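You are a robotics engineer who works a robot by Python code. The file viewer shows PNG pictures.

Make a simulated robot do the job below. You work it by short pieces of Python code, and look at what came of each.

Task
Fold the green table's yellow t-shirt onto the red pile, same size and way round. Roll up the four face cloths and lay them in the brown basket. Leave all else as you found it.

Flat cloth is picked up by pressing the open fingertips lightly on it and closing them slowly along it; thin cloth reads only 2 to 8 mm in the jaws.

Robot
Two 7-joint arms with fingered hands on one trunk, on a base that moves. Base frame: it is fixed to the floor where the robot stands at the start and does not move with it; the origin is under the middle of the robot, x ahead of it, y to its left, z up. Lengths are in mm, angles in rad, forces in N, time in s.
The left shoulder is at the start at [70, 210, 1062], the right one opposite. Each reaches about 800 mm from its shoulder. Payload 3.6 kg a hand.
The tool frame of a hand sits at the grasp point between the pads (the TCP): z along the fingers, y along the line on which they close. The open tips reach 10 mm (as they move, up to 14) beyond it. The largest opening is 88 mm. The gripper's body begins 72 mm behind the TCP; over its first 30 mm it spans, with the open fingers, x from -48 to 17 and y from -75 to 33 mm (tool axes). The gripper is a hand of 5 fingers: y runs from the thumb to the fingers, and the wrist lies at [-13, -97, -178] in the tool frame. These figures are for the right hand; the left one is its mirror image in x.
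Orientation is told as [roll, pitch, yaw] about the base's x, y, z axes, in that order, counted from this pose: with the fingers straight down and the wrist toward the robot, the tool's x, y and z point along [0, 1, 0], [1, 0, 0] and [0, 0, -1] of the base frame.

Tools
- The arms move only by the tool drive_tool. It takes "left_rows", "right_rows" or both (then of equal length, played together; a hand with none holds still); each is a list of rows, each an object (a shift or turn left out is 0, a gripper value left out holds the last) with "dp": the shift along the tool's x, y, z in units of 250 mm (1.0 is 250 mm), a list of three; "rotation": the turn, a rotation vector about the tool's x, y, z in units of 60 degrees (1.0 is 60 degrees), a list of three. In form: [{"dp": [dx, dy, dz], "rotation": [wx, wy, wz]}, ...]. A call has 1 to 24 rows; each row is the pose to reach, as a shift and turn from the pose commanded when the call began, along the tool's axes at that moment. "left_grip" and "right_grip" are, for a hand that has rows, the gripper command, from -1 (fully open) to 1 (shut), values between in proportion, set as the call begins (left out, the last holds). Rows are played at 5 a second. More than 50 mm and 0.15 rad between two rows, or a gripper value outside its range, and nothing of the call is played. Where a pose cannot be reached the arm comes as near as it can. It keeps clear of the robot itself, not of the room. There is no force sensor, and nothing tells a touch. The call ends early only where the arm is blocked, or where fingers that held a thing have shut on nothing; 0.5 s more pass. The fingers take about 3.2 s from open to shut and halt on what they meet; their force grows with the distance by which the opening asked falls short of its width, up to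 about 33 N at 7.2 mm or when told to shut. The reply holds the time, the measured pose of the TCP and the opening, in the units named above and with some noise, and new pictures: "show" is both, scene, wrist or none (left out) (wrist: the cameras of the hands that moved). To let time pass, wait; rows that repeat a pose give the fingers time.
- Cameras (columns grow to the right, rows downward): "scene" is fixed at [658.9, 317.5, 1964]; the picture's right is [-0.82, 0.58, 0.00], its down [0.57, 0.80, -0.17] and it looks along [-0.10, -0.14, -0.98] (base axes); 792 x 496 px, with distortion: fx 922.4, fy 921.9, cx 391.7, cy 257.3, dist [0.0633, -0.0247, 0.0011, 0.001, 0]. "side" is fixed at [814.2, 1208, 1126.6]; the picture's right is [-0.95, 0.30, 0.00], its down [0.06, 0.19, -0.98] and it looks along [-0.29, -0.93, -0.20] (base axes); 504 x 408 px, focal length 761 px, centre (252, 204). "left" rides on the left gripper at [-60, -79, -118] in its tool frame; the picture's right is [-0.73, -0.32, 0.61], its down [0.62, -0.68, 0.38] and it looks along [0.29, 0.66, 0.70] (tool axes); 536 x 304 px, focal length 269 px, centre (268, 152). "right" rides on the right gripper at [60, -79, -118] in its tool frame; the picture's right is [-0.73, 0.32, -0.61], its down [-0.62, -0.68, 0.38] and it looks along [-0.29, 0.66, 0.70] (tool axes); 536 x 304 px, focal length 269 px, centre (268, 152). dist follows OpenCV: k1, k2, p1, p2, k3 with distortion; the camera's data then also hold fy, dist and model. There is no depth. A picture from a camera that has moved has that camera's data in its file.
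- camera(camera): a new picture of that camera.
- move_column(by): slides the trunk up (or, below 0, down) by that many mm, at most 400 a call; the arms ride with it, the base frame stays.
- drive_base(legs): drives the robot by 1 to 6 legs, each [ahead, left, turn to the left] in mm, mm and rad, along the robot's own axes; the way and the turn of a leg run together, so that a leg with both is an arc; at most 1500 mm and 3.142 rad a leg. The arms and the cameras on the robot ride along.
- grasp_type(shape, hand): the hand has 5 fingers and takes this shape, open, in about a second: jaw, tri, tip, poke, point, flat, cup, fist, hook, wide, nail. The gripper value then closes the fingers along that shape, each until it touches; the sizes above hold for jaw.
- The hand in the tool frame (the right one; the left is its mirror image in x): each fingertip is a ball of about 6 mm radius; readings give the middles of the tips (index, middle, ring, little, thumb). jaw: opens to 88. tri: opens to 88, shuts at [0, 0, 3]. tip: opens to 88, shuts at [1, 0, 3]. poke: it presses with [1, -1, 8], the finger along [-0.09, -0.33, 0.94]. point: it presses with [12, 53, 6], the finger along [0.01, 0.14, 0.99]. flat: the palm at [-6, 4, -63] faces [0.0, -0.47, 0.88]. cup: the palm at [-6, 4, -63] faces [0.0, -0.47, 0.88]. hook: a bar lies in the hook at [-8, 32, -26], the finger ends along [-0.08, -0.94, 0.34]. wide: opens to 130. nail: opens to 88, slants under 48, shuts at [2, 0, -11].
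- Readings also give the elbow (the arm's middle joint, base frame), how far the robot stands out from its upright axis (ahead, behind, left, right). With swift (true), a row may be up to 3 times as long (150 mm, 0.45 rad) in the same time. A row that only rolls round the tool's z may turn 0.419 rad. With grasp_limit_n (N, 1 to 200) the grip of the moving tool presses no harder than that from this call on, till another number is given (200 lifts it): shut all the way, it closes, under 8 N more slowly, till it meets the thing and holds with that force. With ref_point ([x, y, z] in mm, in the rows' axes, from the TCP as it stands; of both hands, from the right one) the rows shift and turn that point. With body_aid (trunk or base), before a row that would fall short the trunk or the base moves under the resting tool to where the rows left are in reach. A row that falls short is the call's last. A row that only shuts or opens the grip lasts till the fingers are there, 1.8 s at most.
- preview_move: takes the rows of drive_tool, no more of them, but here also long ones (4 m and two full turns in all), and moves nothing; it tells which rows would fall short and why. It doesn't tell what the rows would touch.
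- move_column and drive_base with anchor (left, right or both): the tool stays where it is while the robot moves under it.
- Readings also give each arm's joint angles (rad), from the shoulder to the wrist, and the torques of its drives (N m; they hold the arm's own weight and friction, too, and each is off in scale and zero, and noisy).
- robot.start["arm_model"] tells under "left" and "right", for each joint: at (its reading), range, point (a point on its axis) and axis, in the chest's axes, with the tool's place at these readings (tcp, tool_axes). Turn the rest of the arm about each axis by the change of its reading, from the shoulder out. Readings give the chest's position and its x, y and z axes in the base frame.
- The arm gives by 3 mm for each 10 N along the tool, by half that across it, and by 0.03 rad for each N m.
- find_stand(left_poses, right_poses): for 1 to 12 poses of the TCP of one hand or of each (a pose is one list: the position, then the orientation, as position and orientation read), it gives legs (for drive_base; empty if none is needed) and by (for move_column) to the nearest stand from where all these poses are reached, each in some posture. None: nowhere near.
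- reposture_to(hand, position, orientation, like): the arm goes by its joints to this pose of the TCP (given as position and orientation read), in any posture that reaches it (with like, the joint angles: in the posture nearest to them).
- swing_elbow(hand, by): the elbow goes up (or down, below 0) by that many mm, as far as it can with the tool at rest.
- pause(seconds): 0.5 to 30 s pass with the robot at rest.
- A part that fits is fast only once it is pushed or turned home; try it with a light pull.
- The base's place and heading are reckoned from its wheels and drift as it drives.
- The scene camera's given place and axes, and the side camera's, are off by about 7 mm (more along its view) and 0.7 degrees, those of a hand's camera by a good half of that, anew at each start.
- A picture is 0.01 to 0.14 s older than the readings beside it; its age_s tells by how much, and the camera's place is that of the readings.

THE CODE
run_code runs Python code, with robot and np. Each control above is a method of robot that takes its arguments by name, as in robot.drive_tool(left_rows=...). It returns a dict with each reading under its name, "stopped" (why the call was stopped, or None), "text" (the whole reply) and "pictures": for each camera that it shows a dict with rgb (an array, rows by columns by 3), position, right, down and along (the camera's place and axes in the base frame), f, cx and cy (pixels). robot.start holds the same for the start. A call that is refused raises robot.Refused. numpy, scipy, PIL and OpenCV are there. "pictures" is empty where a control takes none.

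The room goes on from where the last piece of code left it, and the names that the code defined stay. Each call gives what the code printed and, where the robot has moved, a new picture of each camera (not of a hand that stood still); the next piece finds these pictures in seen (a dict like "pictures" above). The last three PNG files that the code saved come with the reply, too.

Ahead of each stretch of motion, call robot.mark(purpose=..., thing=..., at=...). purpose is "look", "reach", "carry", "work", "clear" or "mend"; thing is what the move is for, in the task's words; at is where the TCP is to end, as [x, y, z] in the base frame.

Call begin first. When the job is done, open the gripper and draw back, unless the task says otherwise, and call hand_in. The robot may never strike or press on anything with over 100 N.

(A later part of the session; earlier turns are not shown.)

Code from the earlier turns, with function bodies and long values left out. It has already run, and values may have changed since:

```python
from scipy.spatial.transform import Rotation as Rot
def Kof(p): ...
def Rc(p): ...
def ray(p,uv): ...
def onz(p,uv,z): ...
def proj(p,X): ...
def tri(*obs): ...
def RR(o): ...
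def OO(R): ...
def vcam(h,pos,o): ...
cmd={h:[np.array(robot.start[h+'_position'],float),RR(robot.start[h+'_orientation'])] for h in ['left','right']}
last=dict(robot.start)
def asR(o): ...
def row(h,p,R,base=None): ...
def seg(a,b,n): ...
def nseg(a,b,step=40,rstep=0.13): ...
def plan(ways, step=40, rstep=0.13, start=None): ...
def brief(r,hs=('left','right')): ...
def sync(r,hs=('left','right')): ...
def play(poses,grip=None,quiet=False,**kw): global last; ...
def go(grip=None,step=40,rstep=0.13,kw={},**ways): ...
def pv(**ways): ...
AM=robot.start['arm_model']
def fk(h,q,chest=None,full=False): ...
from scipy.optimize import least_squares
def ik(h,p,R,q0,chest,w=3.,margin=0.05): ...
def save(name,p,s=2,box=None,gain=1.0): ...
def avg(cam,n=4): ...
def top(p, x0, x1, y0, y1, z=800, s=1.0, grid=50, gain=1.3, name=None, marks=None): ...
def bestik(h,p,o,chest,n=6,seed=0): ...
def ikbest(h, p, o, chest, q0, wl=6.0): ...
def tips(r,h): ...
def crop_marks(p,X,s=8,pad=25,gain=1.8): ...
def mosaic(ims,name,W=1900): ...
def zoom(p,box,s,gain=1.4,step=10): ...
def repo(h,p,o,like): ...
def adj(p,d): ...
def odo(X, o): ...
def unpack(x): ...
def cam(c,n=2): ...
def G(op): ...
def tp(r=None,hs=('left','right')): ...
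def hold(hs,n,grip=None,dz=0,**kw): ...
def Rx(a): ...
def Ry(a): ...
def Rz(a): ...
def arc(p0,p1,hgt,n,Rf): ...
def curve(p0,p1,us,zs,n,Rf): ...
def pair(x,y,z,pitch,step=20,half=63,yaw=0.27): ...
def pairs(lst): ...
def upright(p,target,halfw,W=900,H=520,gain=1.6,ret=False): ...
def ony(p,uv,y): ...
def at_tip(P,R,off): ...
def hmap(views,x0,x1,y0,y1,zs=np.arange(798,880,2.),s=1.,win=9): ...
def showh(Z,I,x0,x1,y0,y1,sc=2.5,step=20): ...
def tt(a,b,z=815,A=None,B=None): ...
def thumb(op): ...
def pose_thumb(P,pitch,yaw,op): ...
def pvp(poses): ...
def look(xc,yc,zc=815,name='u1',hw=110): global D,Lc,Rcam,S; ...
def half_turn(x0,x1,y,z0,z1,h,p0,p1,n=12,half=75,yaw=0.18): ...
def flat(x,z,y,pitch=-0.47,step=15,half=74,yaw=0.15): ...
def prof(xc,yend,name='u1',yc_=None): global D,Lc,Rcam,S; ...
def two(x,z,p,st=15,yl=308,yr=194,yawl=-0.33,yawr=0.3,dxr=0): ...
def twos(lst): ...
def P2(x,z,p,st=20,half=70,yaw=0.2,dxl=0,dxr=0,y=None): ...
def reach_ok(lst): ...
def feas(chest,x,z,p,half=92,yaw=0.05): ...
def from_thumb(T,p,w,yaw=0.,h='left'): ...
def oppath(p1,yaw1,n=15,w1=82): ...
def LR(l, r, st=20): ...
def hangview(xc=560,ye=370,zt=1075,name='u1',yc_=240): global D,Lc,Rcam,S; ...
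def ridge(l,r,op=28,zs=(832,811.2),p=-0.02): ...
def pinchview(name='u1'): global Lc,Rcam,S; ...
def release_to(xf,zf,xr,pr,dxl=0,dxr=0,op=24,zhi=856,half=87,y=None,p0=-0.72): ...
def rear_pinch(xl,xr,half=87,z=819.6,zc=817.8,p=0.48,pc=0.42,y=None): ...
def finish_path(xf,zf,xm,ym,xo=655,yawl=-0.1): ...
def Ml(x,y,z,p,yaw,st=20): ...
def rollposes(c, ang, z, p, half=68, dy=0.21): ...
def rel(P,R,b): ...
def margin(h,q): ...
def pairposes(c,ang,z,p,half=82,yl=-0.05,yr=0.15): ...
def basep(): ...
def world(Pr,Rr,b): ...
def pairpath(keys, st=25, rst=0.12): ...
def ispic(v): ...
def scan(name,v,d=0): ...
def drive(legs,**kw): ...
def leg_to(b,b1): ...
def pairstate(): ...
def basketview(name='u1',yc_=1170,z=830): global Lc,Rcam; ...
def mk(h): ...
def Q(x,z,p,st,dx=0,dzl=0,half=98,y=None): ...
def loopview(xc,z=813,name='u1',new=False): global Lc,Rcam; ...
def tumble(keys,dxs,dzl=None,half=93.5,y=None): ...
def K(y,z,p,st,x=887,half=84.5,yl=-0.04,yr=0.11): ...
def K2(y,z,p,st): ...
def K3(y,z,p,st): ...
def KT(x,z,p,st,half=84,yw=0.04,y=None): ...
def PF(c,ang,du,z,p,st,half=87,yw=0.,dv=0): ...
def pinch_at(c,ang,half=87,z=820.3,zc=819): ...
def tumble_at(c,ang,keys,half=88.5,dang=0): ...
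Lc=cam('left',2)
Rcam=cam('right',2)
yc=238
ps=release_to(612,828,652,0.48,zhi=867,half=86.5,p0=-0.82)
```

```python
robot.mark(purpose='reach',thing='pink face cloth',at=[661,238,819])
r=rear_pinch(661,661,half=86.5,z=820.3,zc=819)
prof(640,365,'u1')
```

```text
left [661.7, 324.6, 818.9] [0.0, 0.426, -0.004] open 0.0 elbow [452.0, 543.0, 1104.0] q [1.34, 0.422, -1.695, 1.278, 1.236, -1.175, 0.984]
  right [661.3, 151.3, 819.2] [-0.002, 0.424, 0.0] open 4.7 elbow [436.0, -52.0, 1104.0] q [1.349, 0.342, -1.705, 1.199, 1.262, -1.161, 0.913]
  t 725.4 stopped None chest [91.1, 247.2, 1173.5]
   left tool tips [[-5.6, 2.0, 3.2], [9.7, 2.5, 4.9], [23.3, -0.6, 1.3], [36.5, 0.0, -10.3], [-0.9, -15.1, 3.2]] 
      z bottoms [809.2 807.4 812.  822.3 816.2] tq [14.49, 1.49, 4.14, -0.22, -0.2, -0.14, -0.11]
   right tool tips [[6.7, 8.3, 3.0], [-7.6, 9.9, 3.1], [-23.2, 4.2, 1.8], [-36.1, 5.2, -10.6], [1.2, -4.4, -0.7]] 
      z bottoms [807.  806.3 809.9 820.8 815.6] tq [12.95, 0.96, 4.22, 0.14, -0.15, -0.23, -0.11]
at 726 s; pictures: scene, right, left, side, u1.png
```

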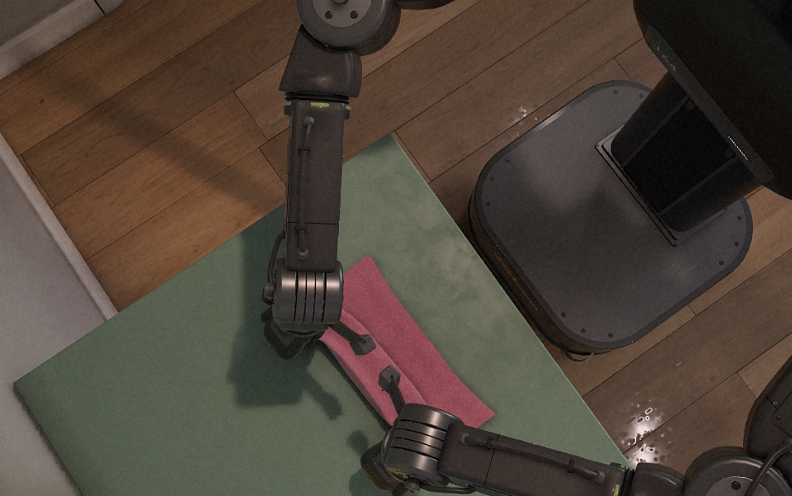

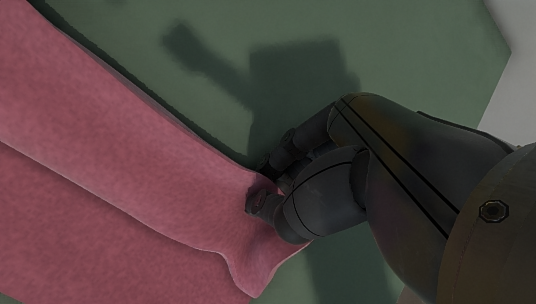

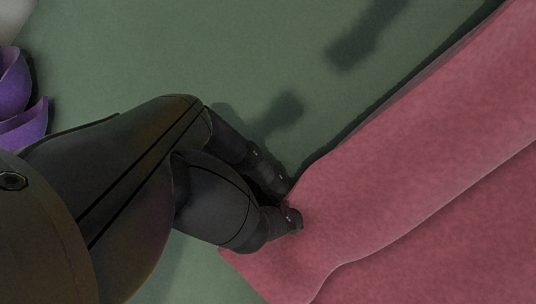

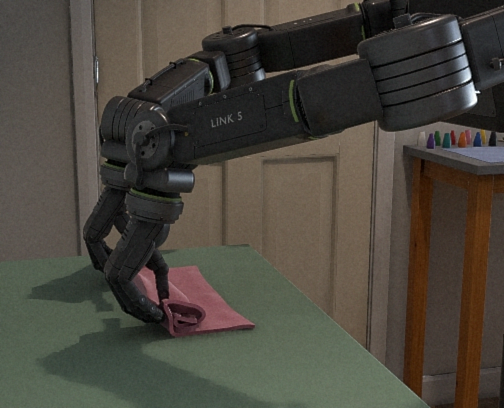

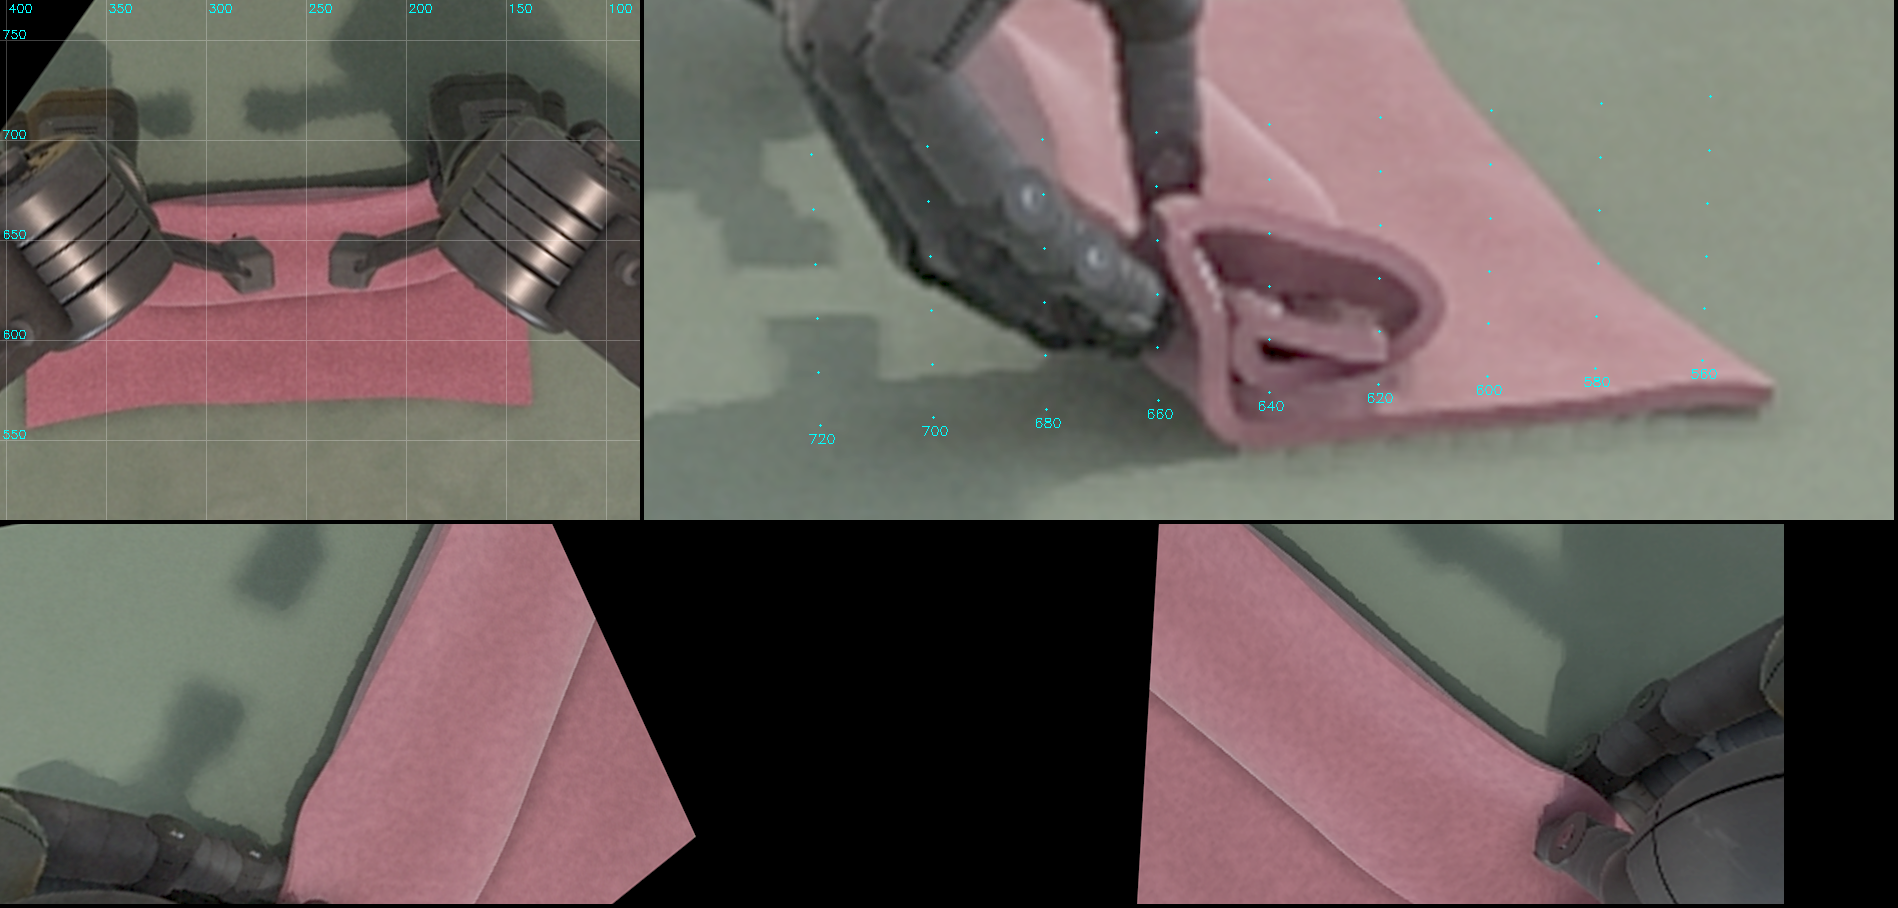

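```python
mosaic([upright(Lc,(657,324,818),55,900,700),upright(Rcam,(657,151,818),55,900,700)],'u1')
print(last['right_fingertips'], last['right_opening'] if 'right_opening' in last else list(last.keys()))
```

```text
[[6.7, 8.3, 3.0], [-7.6, 9.9, 3.1], [-23.2, 4.2, 1.8], [-36.1, 5.2, -10.6], [1.2, -4.4, -0.7]] 4.7
at 726 s; pictures: u1.png
```

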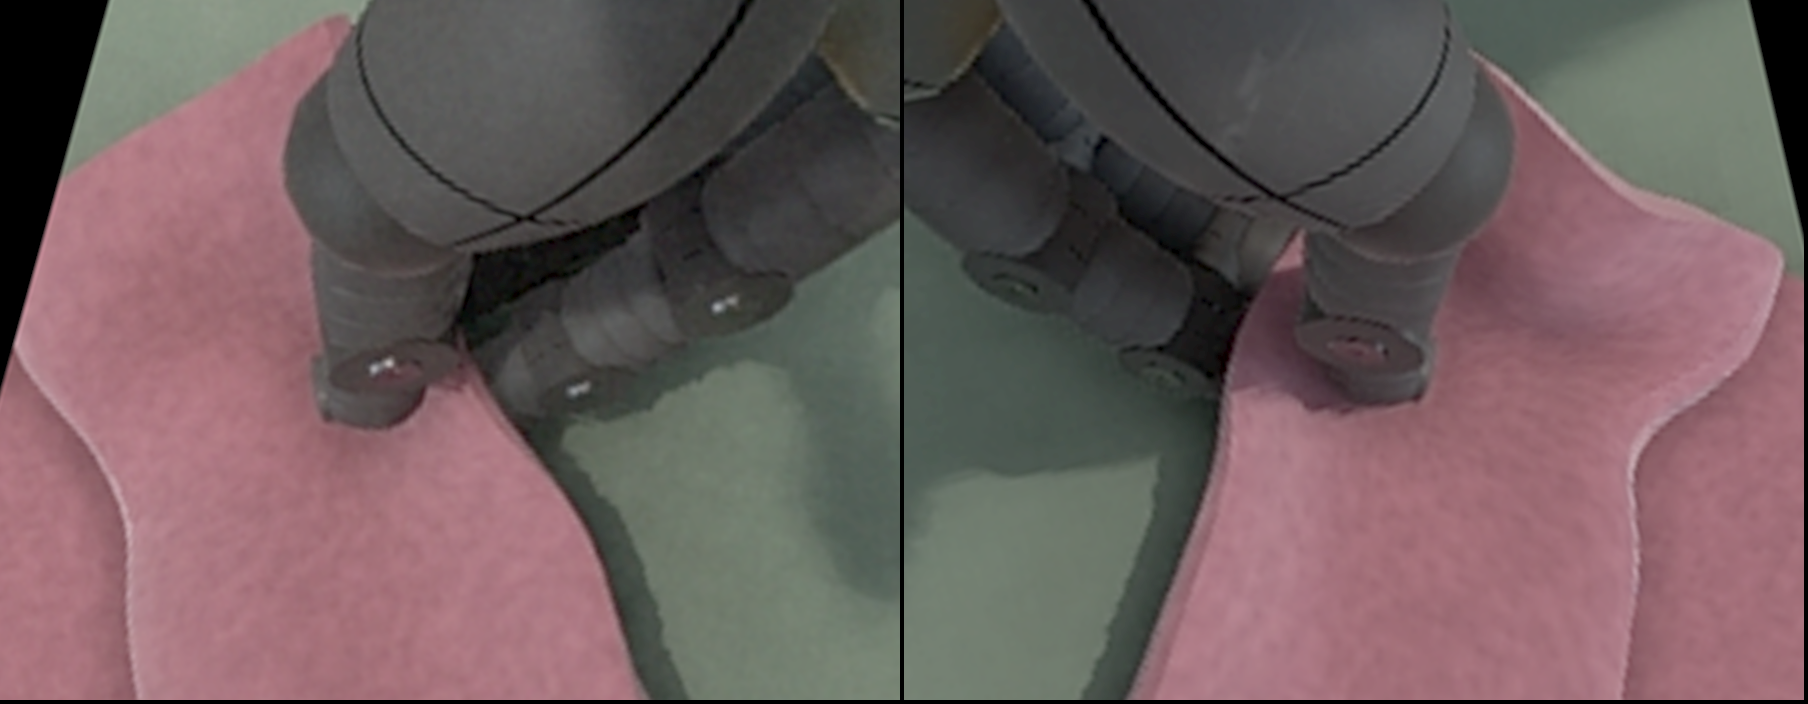

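```python
x=661
keys=[(x+1,828,.15,12),(x-6,842,-.27,12),(x-22,853,-.7,12),(x-41,854,-.84,11),(x-52,844,-.85,10),(x-63,835,-.85,9),(x-73,829,-.82,7)]
ps=tumble(keys,[0]*7,half=88)
print(pvp(ps),len(ps['left']))
robot.mark(purpose='work',thing='pink face cloth',at=[588,238,829])
r=play(ps);tp()
prof(610,365,'u1')
```

```text
True 17
  left [588.8, 326.0, 828.6] [-0.003, -0.817, 0.004] open 0.0 elbow [319.0, 611.0, 959.0] q [0.59, 0.649, -1.482, 1.929, -0.845, -1.361, 1.747]
  right [588.0, 150.3, 829.0] [0.002, -0.824, 0.002] open 0.0 elbow [321.0, -129.0, 979.0] q [0.747, 0.63, -1.656, 1.902, -0.798, -1.367, 1.829]
  t 729.8 stopped None chest [89.5, 247.1, 1174.7]
   left tool tips [[-6.7, 5.8, 5.2], [9.9, 5.3, 6.3], [23.3, -0.6, 1.3], [35.5, -0.2, -10.8], [-1.1, -8.1, 2.4]] 
      z bottoms [823.3 822.1 821.2 829.8 815.1] tq [8.15, 3.52, 3.23, 2.89, -0.58, -0.31, -0.08]
   right tool tips [[7.2, 10.5, 4.6], [-6.9, 7.6, 4.5], [-23.7, 0.1, 1.8], [-35.3, 0.8, -9.8], [3.8, 0.5, -0.4]] 
      z bottoms [827.6 825.5 821.8 830.2 823.6] tq [8.65, 1.95, 4.47, 2.33, -0.62, -0.45, 0.02]
at 730 s; pictures: scene, right, left, side, u1.png
```

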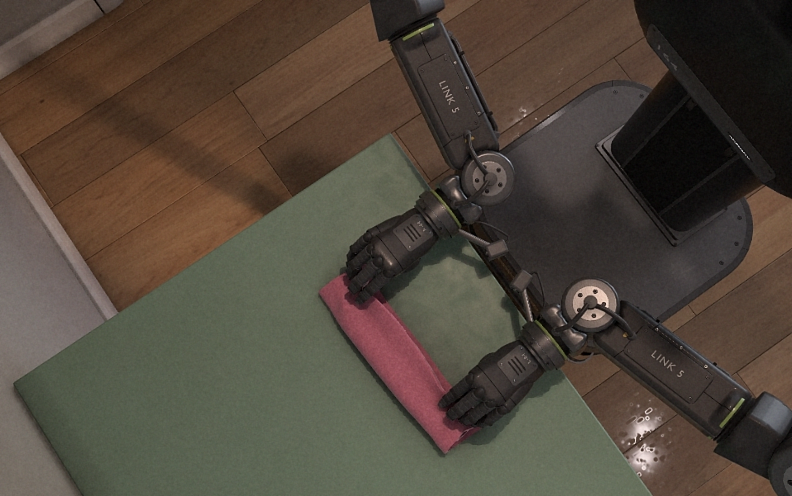

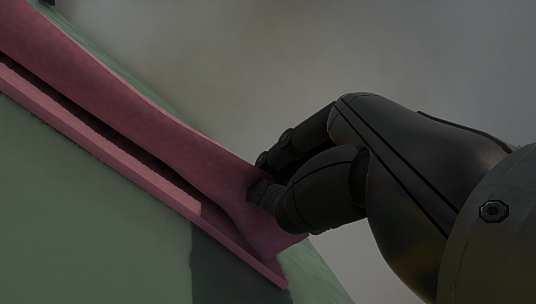

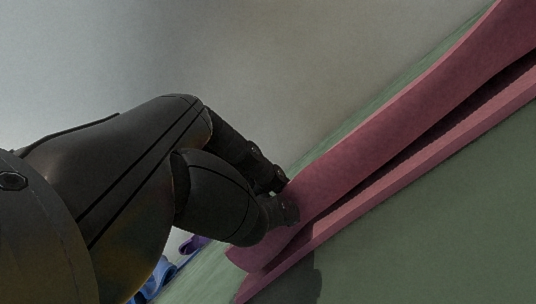

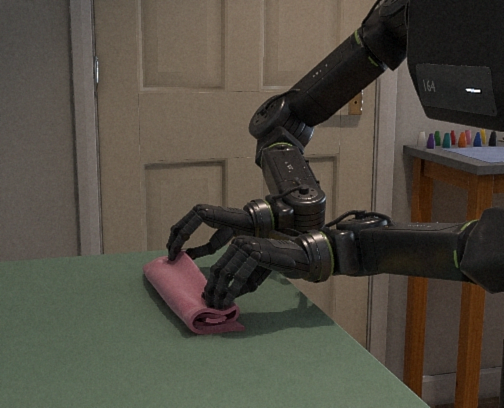

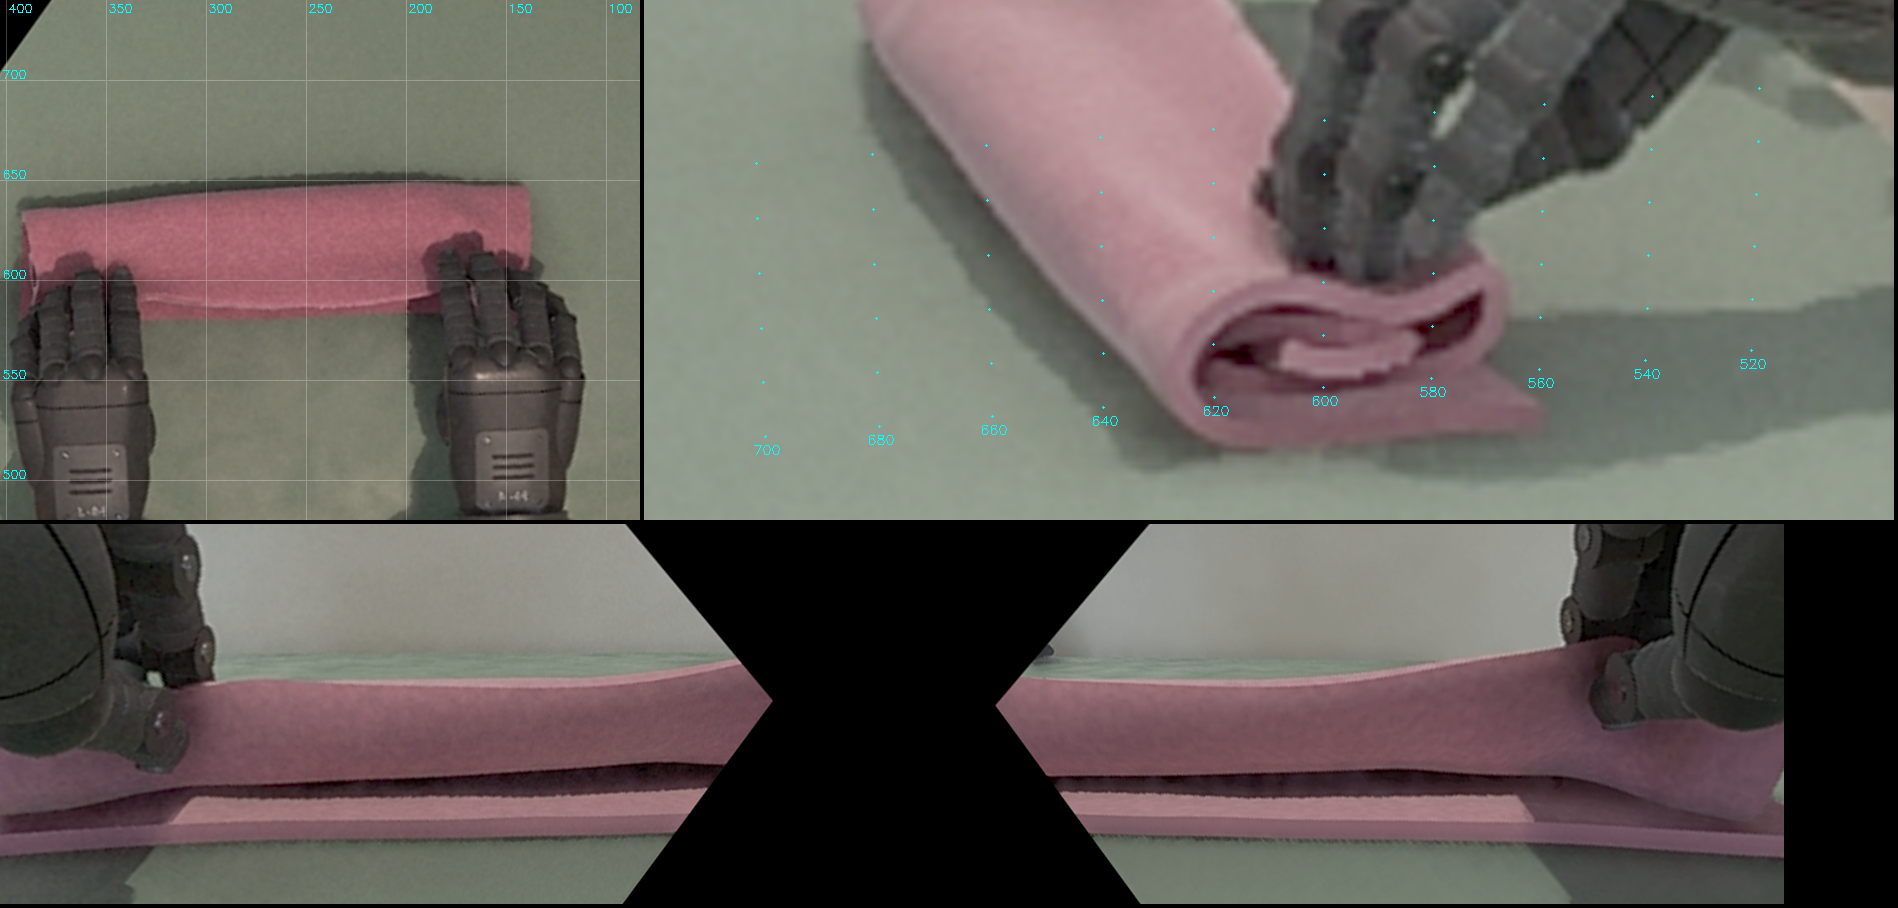

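```python
ps=plan(twos([Q(583,826,-.8,5,dx=-4,half=88)]))
print(pvp(ps))
play(ps);
ps=release_to(583,826,628,.48,zhi=864,half=86.5,p0=-0.78)
print(pvp(ps))
robot.mark(purpose='reach',thing='pink face cloth',at=[631,238,859])
play(ps,{'left':G(28),'right':G(28)})
prof(610,365,'u1');loopview(610,822,'u2')
```

```text
True
  left [587.6, 326.0, 826.1] [0.002, -0.798, -0.004] open 0.0 elbow [310.0, 611.0, 952.0] q [0.541, 0.648, -1.421, 1.934, -0.845, -1.325, 1.707]
  right [579.1, 150.3, 825.7] [-0.005, -0.801, 0.007] open 0.0 elbow [308.0, -132.0, 969.0] q [0.681, 0.639, -1.593, 1.927, -0.808, -1.344, 1.778]
  t 731.0 stopped None chest [89.4, 247.1, 1174.5]
["left hand would fall short: row 12, 13, 14, 15, 16 (row 12: the arm would meet the robot's body; short by 9.0 mm and 0.157 rad; another posture of the arm reaches the last pose; with body_aid the robot looks for a place from which the rows are in reach)"]
False
  left [596.6, 325.2, 863.5] [0.002, -0.148, -0.002] open 26.5 elbow [227.0, 398.0, 878.0] q [0.119, -0.155, -0.251, 2.051, -0.307, -1.417, 0.178]
  right [605.3, 151.1, 866.5] [-0.002, 0.0, -0.002] open 29.6 elbow [376.0, -123.0, 1037.0] q [1.012, 0.593, -1.319, 1.908, 0.506, -1.412, 1.227]
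  t 733.9 stopped None chest [89.9, 246.6, 1173.9]
at 734 s; pictures: scene, right, left, side, u1.png, u2.png
```

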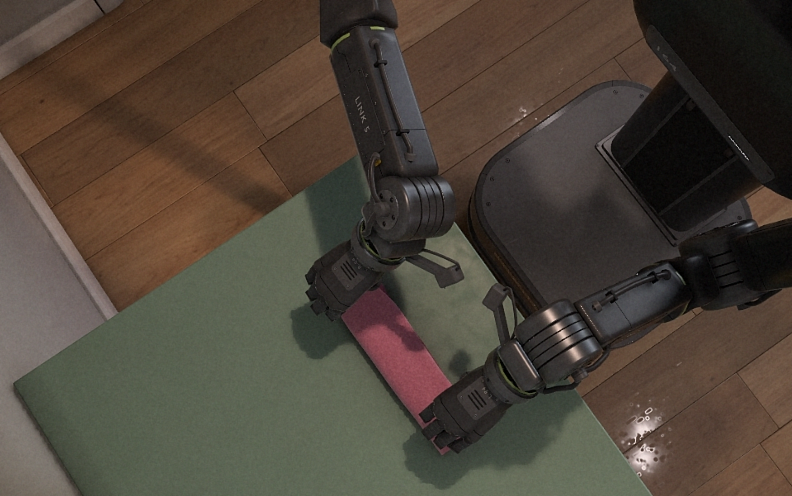

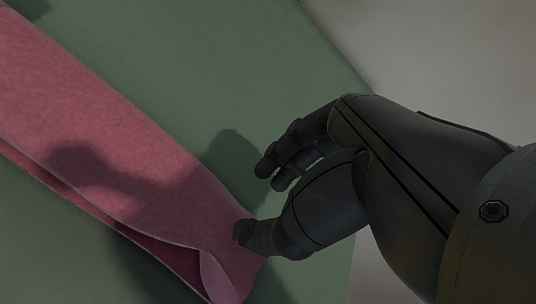

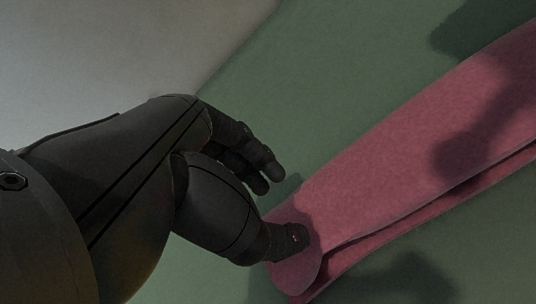

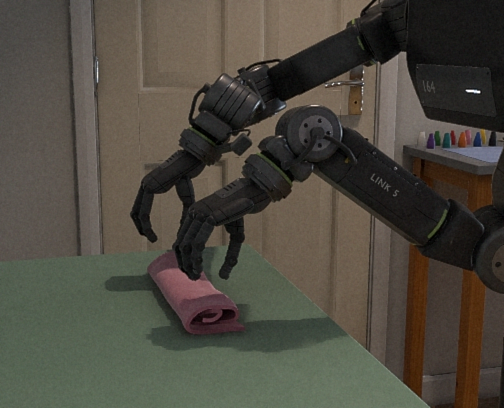

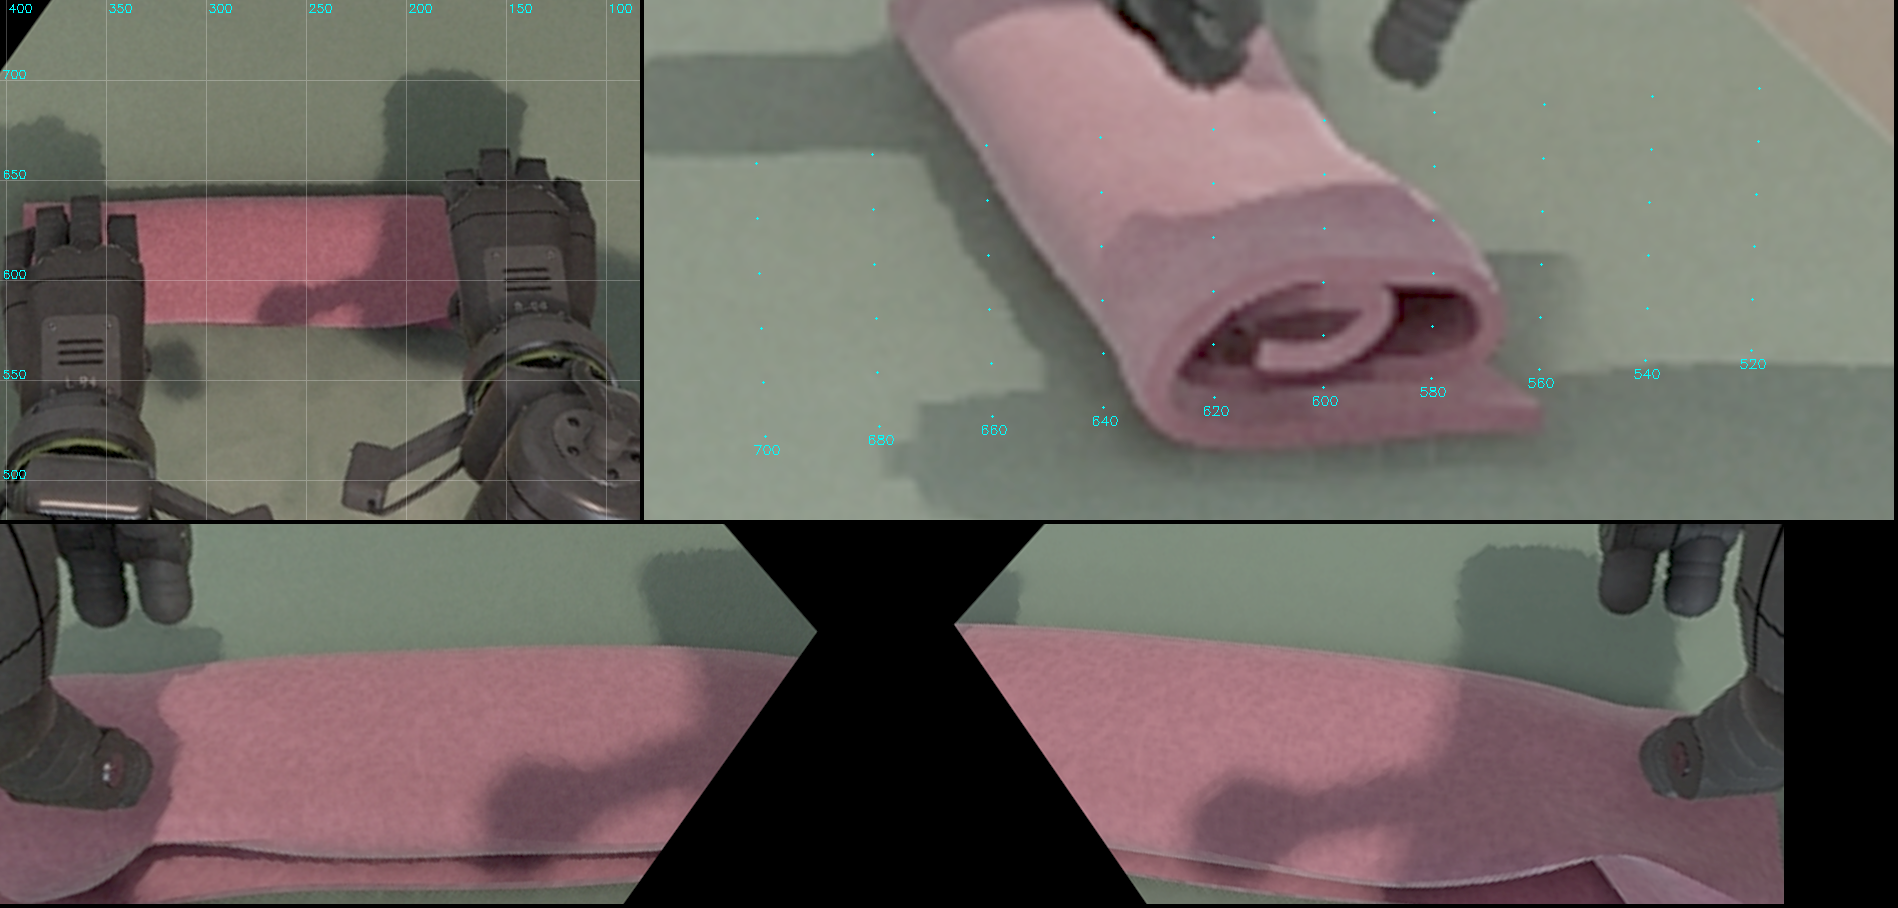

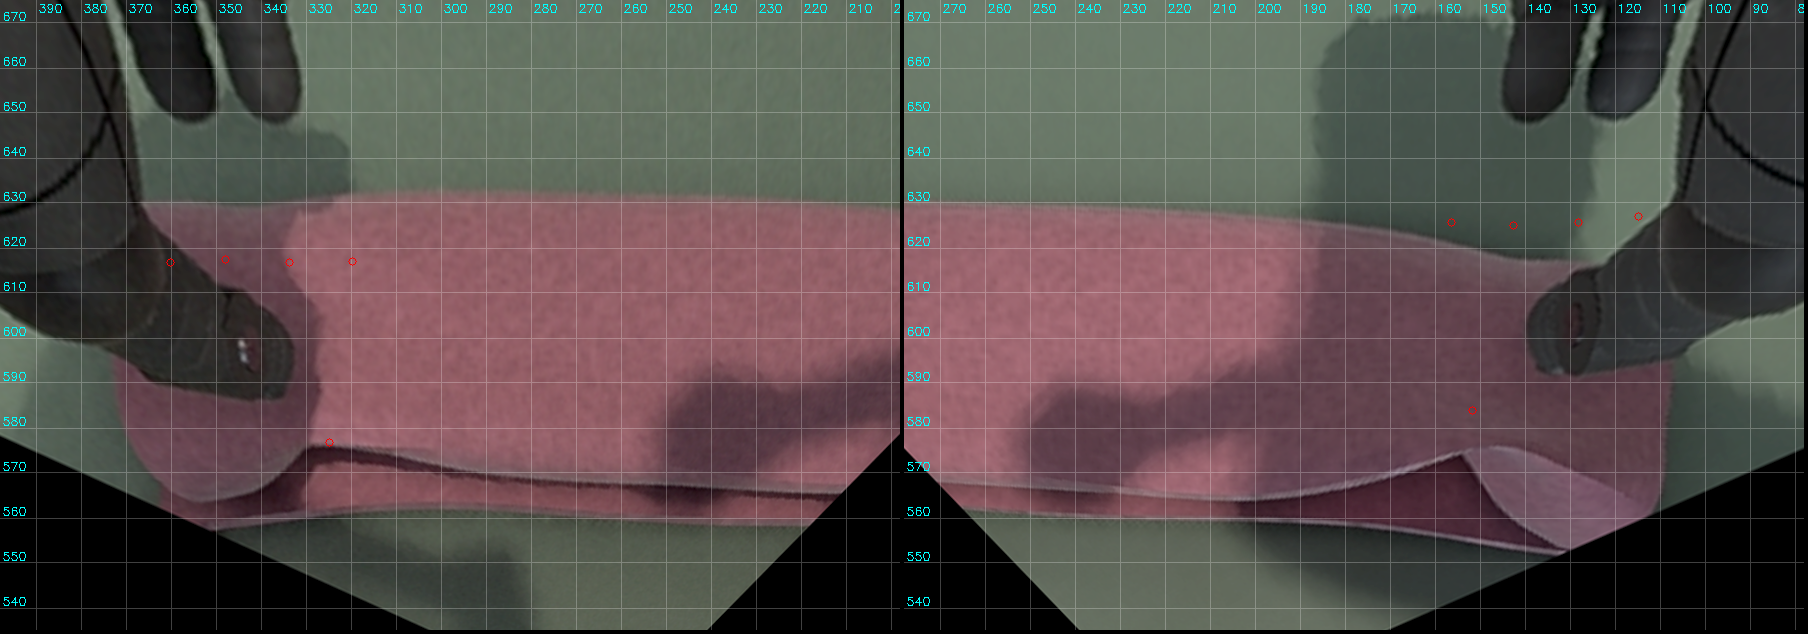

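```python
sync(last)
print({h:cmd[h][0] for h in cmd}, basep())
robot.mark(purpose='reach',thing='pink face cloth',at=[624,238,859])
r=drive([[-45,2,0]],anchor='both');brief(r)
ps=plan(twos([P2(626,864,.48,15,half=86.5,yaw=0,dxl=0,dxr=-6)]),rstep=0.14)
print(pvp(ps))
```

```text
{'left': array([596.6, 325.2, 863.5]), 'right': array([605.3, 151.1, 866.5])} [ 91.  249.5  -0. ]
base [64.0, 252.0, -0.04] stopped None t 735.5
  left [596.8, 325.4, 863.9] [0.002, -0.152, -0.002] open 26.5 elbow [224.0, 398.0, 883.0] q [0.185, -0.161, -0.234, 1.967, -0.295, -1.398, 0.182]
  right [605.4, 151.4, 866.8] [-0.002, -0.002, 0.0] open 29.6 elbow [359.0, -113.9, 1039.0] q [1.028, 0.567, -1.304, 1.819, 0.525, -1.368, 1.178]
  t 735.5 stopped None chest [67.2, 248.5, 1174.0]
["left hand would fall short: row 1, 2, 3, 4, 5 (row 1: the arm would meet the robot's body; short by 6.0 mm and 0.122 rad; another posture of the arm reaches the last pose; with body_aid the robot looks for a place from which the rows are in reach)"]
False
at 735 s; pictures: scene, side
```

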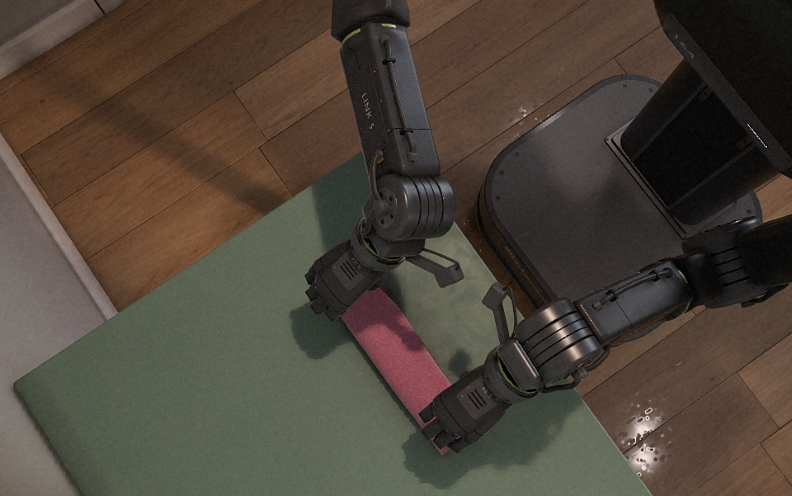

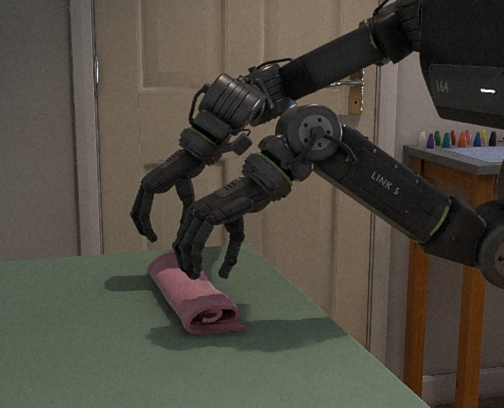

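```python
r=robot.swing_elbow(hand='left',by=170);last.update(r);sync(r);brief(r)
ps=plan(twos([P2(626,864,.48,15,half=86.5,yaw=0,dxl=0,dxr=-6)]),rstep=0.14)
if pvp(ps):
    play(ps)
    prof(600,365,'u1');loopview(605,820,'u2')
```

```text
left [597.3, 325.4, 863.7] [0.004, -0.15, -0.002] open 26.5 elbow [224.0, 398.0, 883.0] q [0.185, -0.161, -0.232, 1.967, -0.295, -1.398, 0.182]
  right [605.8, 151.4, 866.4] [-0.002, -0.002, 0.0] open 29.6 elbow [359.0, -113.9, 1039.0] q [1.026, 0.567, -1.304, 1.819, 0.525, -1.368, 1.178]
  t 735.9 stopped None chest [67.7, 248.5, 1174.0]
["left hand would fall short: row 1, 2, 3, 4, 5 (row 1: the arm would meet the robot's body; short by 6.0 mm and 0.122 rad; another posture of the arm reaches the last pose; with body_aid the robot looks for a place from which the rows are in reach)"]
at 736 s; pictures: scene, side
```

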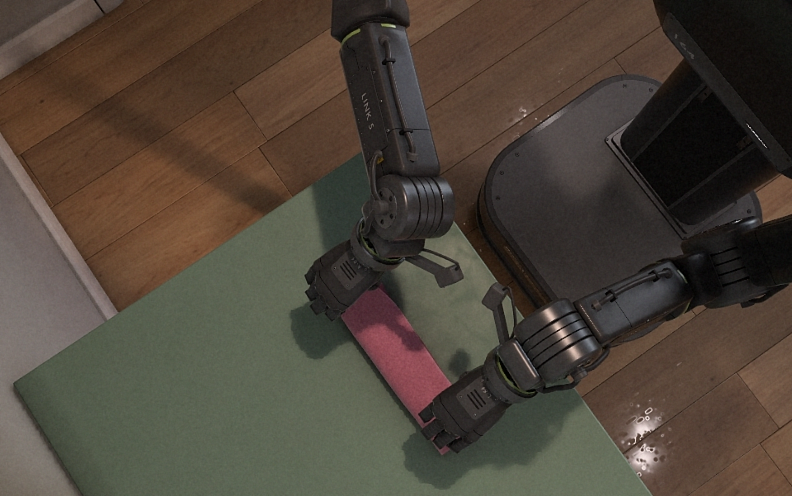

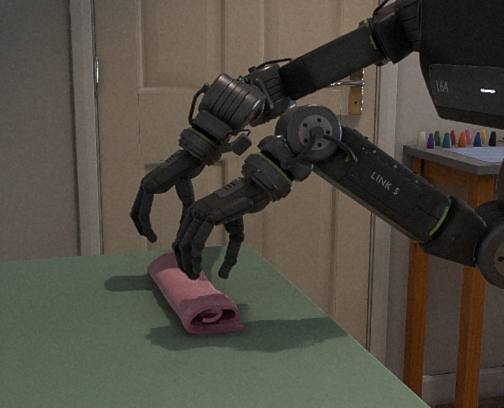

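```python
CA=np.array(last['chest axes']);CP=np.array(last['chest position'])
def fkw(h,q,CA=None,CP=None):
    CA=np.array(last['chest axes']) if CA is None else CA;CP=np.array(last['chest position']) if CP is None else CP
    P,R=fk(h,q);return CA.T@P+CP,CA.T@R
q0=np.array(last['left_joint angles']);print(fkw('left',q0)[0], last['left_position'] if 'left_position' in last else '')
def ikw(h,p,R,q0,w=3.):
    lo,hi=np.array(AM[h]['range']).T
    def f(q):
        P,Rt=fkw(h,q);return np.r_[P-p,200*Rot.from_matrix(Rt@R.T).as_rotvec(),w*(q-q0)]
    s=least_squares(f,np.clip(q0,lo+.02,hi-.02),bounds=(lo,hi));return s.x,np.linalg.norm(s.fun[:6])
Rt=Ry(.48)@RR((0,0,0))
q1,e=ikw('left',np.array([626,324.5,868]),Rt,np.array([1.326,0.442,-1.529,1.314,1.234,-1.354,0.937]),0.5);print(q1,e)
T=np.array(last['left_fingertips'])
for s in np.linspace(0,1,11):
    P,R=fkw('left',q0+(q1-q0)*s);W=P+T@R.T;print(round(s,1),P.round(),W[:,2].min().round()-6)
```

```text
[595.3 324.3 864.7] [597.3, 325.4, 863.7]
[ 1.3  0.5 -1.5  1.3  1.2 -1.4  1. ] 0.00010635153295319786
0.0 [595. 324. 865.] 853.0
0.1 [609. 266. 889.] 876.0
0.2 [610. 218. 904.] 891.0
0.3 [605. 185. 907.] 895.0
0.4 [597. 167. 902.] 892.0
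0.5 [591. 164. 891.] 882.0
0.6 [590. 176. 878.] 867.0
0.7 [593. 201. 867.] 854.0
0.8 [602. 236. 860.] 845.0
0.9 [613. 278. 860.] 844.0
1.0 [626. 324. 868.] 850.0
at 736 s; pictures: none, as the robot has not moved
```

```python
def elbow(h,q):
    P,R,pts_,ax=fk(h,q,full=True);CA=np.array(last['chest axes']);return CA.T@pts_[3]+np.array(last['chest position'])
def jpath(h,q0,q1):
    T=np.array(last[h+'_fingertips']);o=[]
    for s in np.linspace(0,1,9):
        P,R=fkw(h,q0+(q1-q0)*s);o.append(np.r_[P,(P+T@R.T)[:,2].min()-6])
    return np.array(o)
np.set_printoptions(precision=2,suppress=True)
for tgt,p in [((605,335,885),-0.1),((612,340,890),0.05)]:
  for like in [(0.4,0.3,-0.8,1.95,-0.1,-1.45,0.6),(0.7,0.55,-1.1,1.9,0.1,-1.45,1.0),(1.03,0.57,-1.3,1.82,0.5,-1.37,1.18)]:
    q1,e=ikw('left',np.array(tgt),Ry(p)@RR((0,0,0)),np.array(like),1.0)
    o=jpath('left',q0,q1);print(tgt,q1,round(e,2),elbow('left',q1).round(),'miny',o[:,1].min().round(),'minz',o[:,3].min().round())
print(AM['left']['range'])
```

```text
(605, 335, 885) [ 0.98  0.66 -1.26  1.95  0.41 -1.41  1.25] 0.04 [ 369.  613. 1038.] miny 243.0 minz 853.0
(605, 335, 885) [ 0.98  0.66 -1.26  1.95  0.41 -1.41  1.25] 0.02 [ 369.  613. 1038.] miny 243.0 minz 853.0
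(605, 335, 885) [ 1.    0.67 -1.28  1.95  0.42 -1.41  1.27] 0.0 [ 371.  614. 1042.] miny 239.0 minz 853.0
(612, 340, 890) [ 1.08  0.65 -1.28  1.85  0.65 -1.41  1.19] 0.03 [ 384.  609. 1060.] miny 230.0 minz 853.0
(612, 340, 890) [ 1.08  0.65 -1.28  1.85  0.65 -1.41  1.19] 0.01 [ 384.  609. 1060.] miny 230.0 minz 853.0
(612, 340, 890) [ 1.08  0.65 -1.28  1.85  0.65 -1.41  1.19] 0.0 [ 384.  609. 1060.] miny 230.0 minz 853.0
[[-1.15192, 2.96706], [-0.40143, 2.56563], [-2.56563, 2.56563], [0.03491, 2.51327], [-2.86234, 2.86234], [-1.41372, 1.41372], [-3.00197, 3.00197]]
at 736 s; pictures: none, as the robot has not moved
```

```python
def circle(h,p,R,q0,q3s):
    o=[];q=np.array(q0,float)
    for t in q3s:
        def f(q):
            P,Rt=fkw(h,q);return np.r_[P-p,200*Rot.from_matrix(Rt@R.T).as_rotvec(),300*(q[2]-t)]
        q=least_squares(f,q).x;o.append(q.copy())
    return np.array(o)
for tgt,p in [((597,325,864),-0.15),((610,325,866),-0.3),((620,325,866),-0.3),((620,325,866),-0.15),((630,325,866),0.0),((630,325,866),-0.15),((620,325,866),-0.45)]:
    o=circle('left',np.array(tgt),Ry(p)@RR((0,0,0)),q0,np.arange(-0.2,-1.55,-0.15));print(tgt,p,o[:,5],[int(elbow('left',q)[2]) for q in o])
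```

```text
(597, 325, 864) -0.15 [-1.38 -1.44 -1.47 -1.48 -1.47 -1.46 -1.43 -1.41 -1.38 -1.34] [884, 882, 894, 913, 937, 963, 989, 1014, 1040, 1066]
(610, 325, 866) -0.3 [-1.18 -1.25 -1.3  -1.33 -1.35 -1.36 -1.36 -1.35 -1.34 -1.33] [880, 877, 887, 905, 928, 953, 978, 1003, 1028, 1053]
(620, 325, 866) -0.3 [-1.18 -1.24 -1.29 -1.32 -1.33 -1.34 -1.34 -1.33 -1.32 -1.3 ] [882, 880, 890, 908, 931, 955, 980, 1005, 1030, 1055]
(620, 325, 866) -0.15 [-1.37 -1.42 -1.44 -1.45 -1.44 -1.42 -1.39 -1.36 -1.32 -1.29] [890, 890, 902, 921, 944, 969, 995, 1020, 1046, 1071]
(630, 325, 866) 0.0 [-1.53 -1.56 -1.56 -1.54 -1.5  -1.46 -1.42 -1.37 -1.31 -1.25] [905, 908, 920, 939, 961, 986, 1011, 1036, 1061, 1086]
(630, 325, 866) -0.15 [-1.37 -1.41 -1.43 -1.43 -1.42 -1.4  -1.37 -1.34 -1.3  -1.26] [893, 894, 906, 924, 947, 972, 997, 1022, 1047, 1073]
(620, 325, 866) -0.45 [-0.96 -1.04 -1.11 -1.17 -1.22 -1.25 -1.28 -1.3  -1.31 -1.32] [877, 873, 881, 898, 919, 942, 965, 989, 1013, 1037]
at 736 s; pictures: none, as the robot has not moved
```

```python
tgt=np.array((622,385,885.));p=0.0
q1,e=ikw('left',tgt,Ry(p)@RR((0,0,0)),np.array((1.0,0.65,-1.25,1.85,0.5,-1.35,1.2)),1.0)
o=jpath('left',q0,q1);print(q1,e,o.round())
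if o[:,1].min()>262 and o[:,3].min()>848:
    r=repo('left',tgt,(0,p,0),q1)
    ps=plan(twos([P2(626,864,.48,20,half=86.5,yaw=0,dxl=0,dxr=-6)]),rstep=0.14)
    if pvp(ps):
        play(ps)
        prof(600,365,'u1');loopview(605,820,'u2')
```

```text
[ 1.01  0.76 -1.22  1.87  0.61 -1.33  1.12] 0.0014206889283088996 [[595. 324. 865. 853.]
 [614. 296. 897. 883.]
 [622. 273. 917. 903.]
 [624. 261. 926. 911.]
 [624. 260. 925. 910.]
 [624. 273. 917. 903.]
 [624. 299. 905. 893.]
 [624. 337. 894. 884.]
 [622. 385. 885. 876.]]
at 736 s; pictures: none, as the robot has not moved
```

```python
tgt=np.array((622,395,880.));p=-0.12
q1,e=ikw('left',tgt,Ry(p)@RR((0,0,0)),np.array((0.8,0.65,-1.1,1.9,0.3,-1.35,1.0)),1.0)
o=jpath('left',q0,q1);print(q1,e,o[:,1].min(),o[:,3].min())
if o[:,1].min()>275 and o[:,3].min()>848:
    r=repo('left',tgt,(0,p,0),q1)
    ps=plan(twos([P2(626,864,.48,20,half=86.5,yaw=0,dxl=0,dxr=-6)]),rstep=0.14)
    if pvp(ps):
        play(ps)
        prof(600,365,'u1');loopview(605,820,'u2')
```

```text
[ 0.78  0.76 -1.01  1.94  0.39 -1.31  1.05] 0.001197938114375142 295.8891671538881 852.7529822744938
  left [622.0, 395.7, 879.9] [-0.003, -0.124, 0.0] open 26.5 elbow [330.0, 645.0, 1019.0] q [0.794, 0.77, -1.028, 1.951, 0.393, -1.312, 1.073]
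  t 737.9 stopped None chest [68.2, 249.3, 1174.5]
  left [625.9, 324.6, 864.1] [0.002, 0.48, 0.0] open 26.5 elbow [423.0, 554.0, 1093.0] q [1.271, 0.452, -1.438, 1.361, 1.169, -1.417, 0.951]
  right [620.1, 151.5, 864.3] [0.002, 0.482, -0.002] open 29.6 elbow [409.0, -68.0, 1109.0] q [1.346, 0.403, -1.553, 1.325, 1.253, -1.346, 0.918]
  t 739.5 stopped None chest [69.1, 249.2, 1174.0]
at 739 s; pictures: scene, right, left, side, u1.png, u2.png
```

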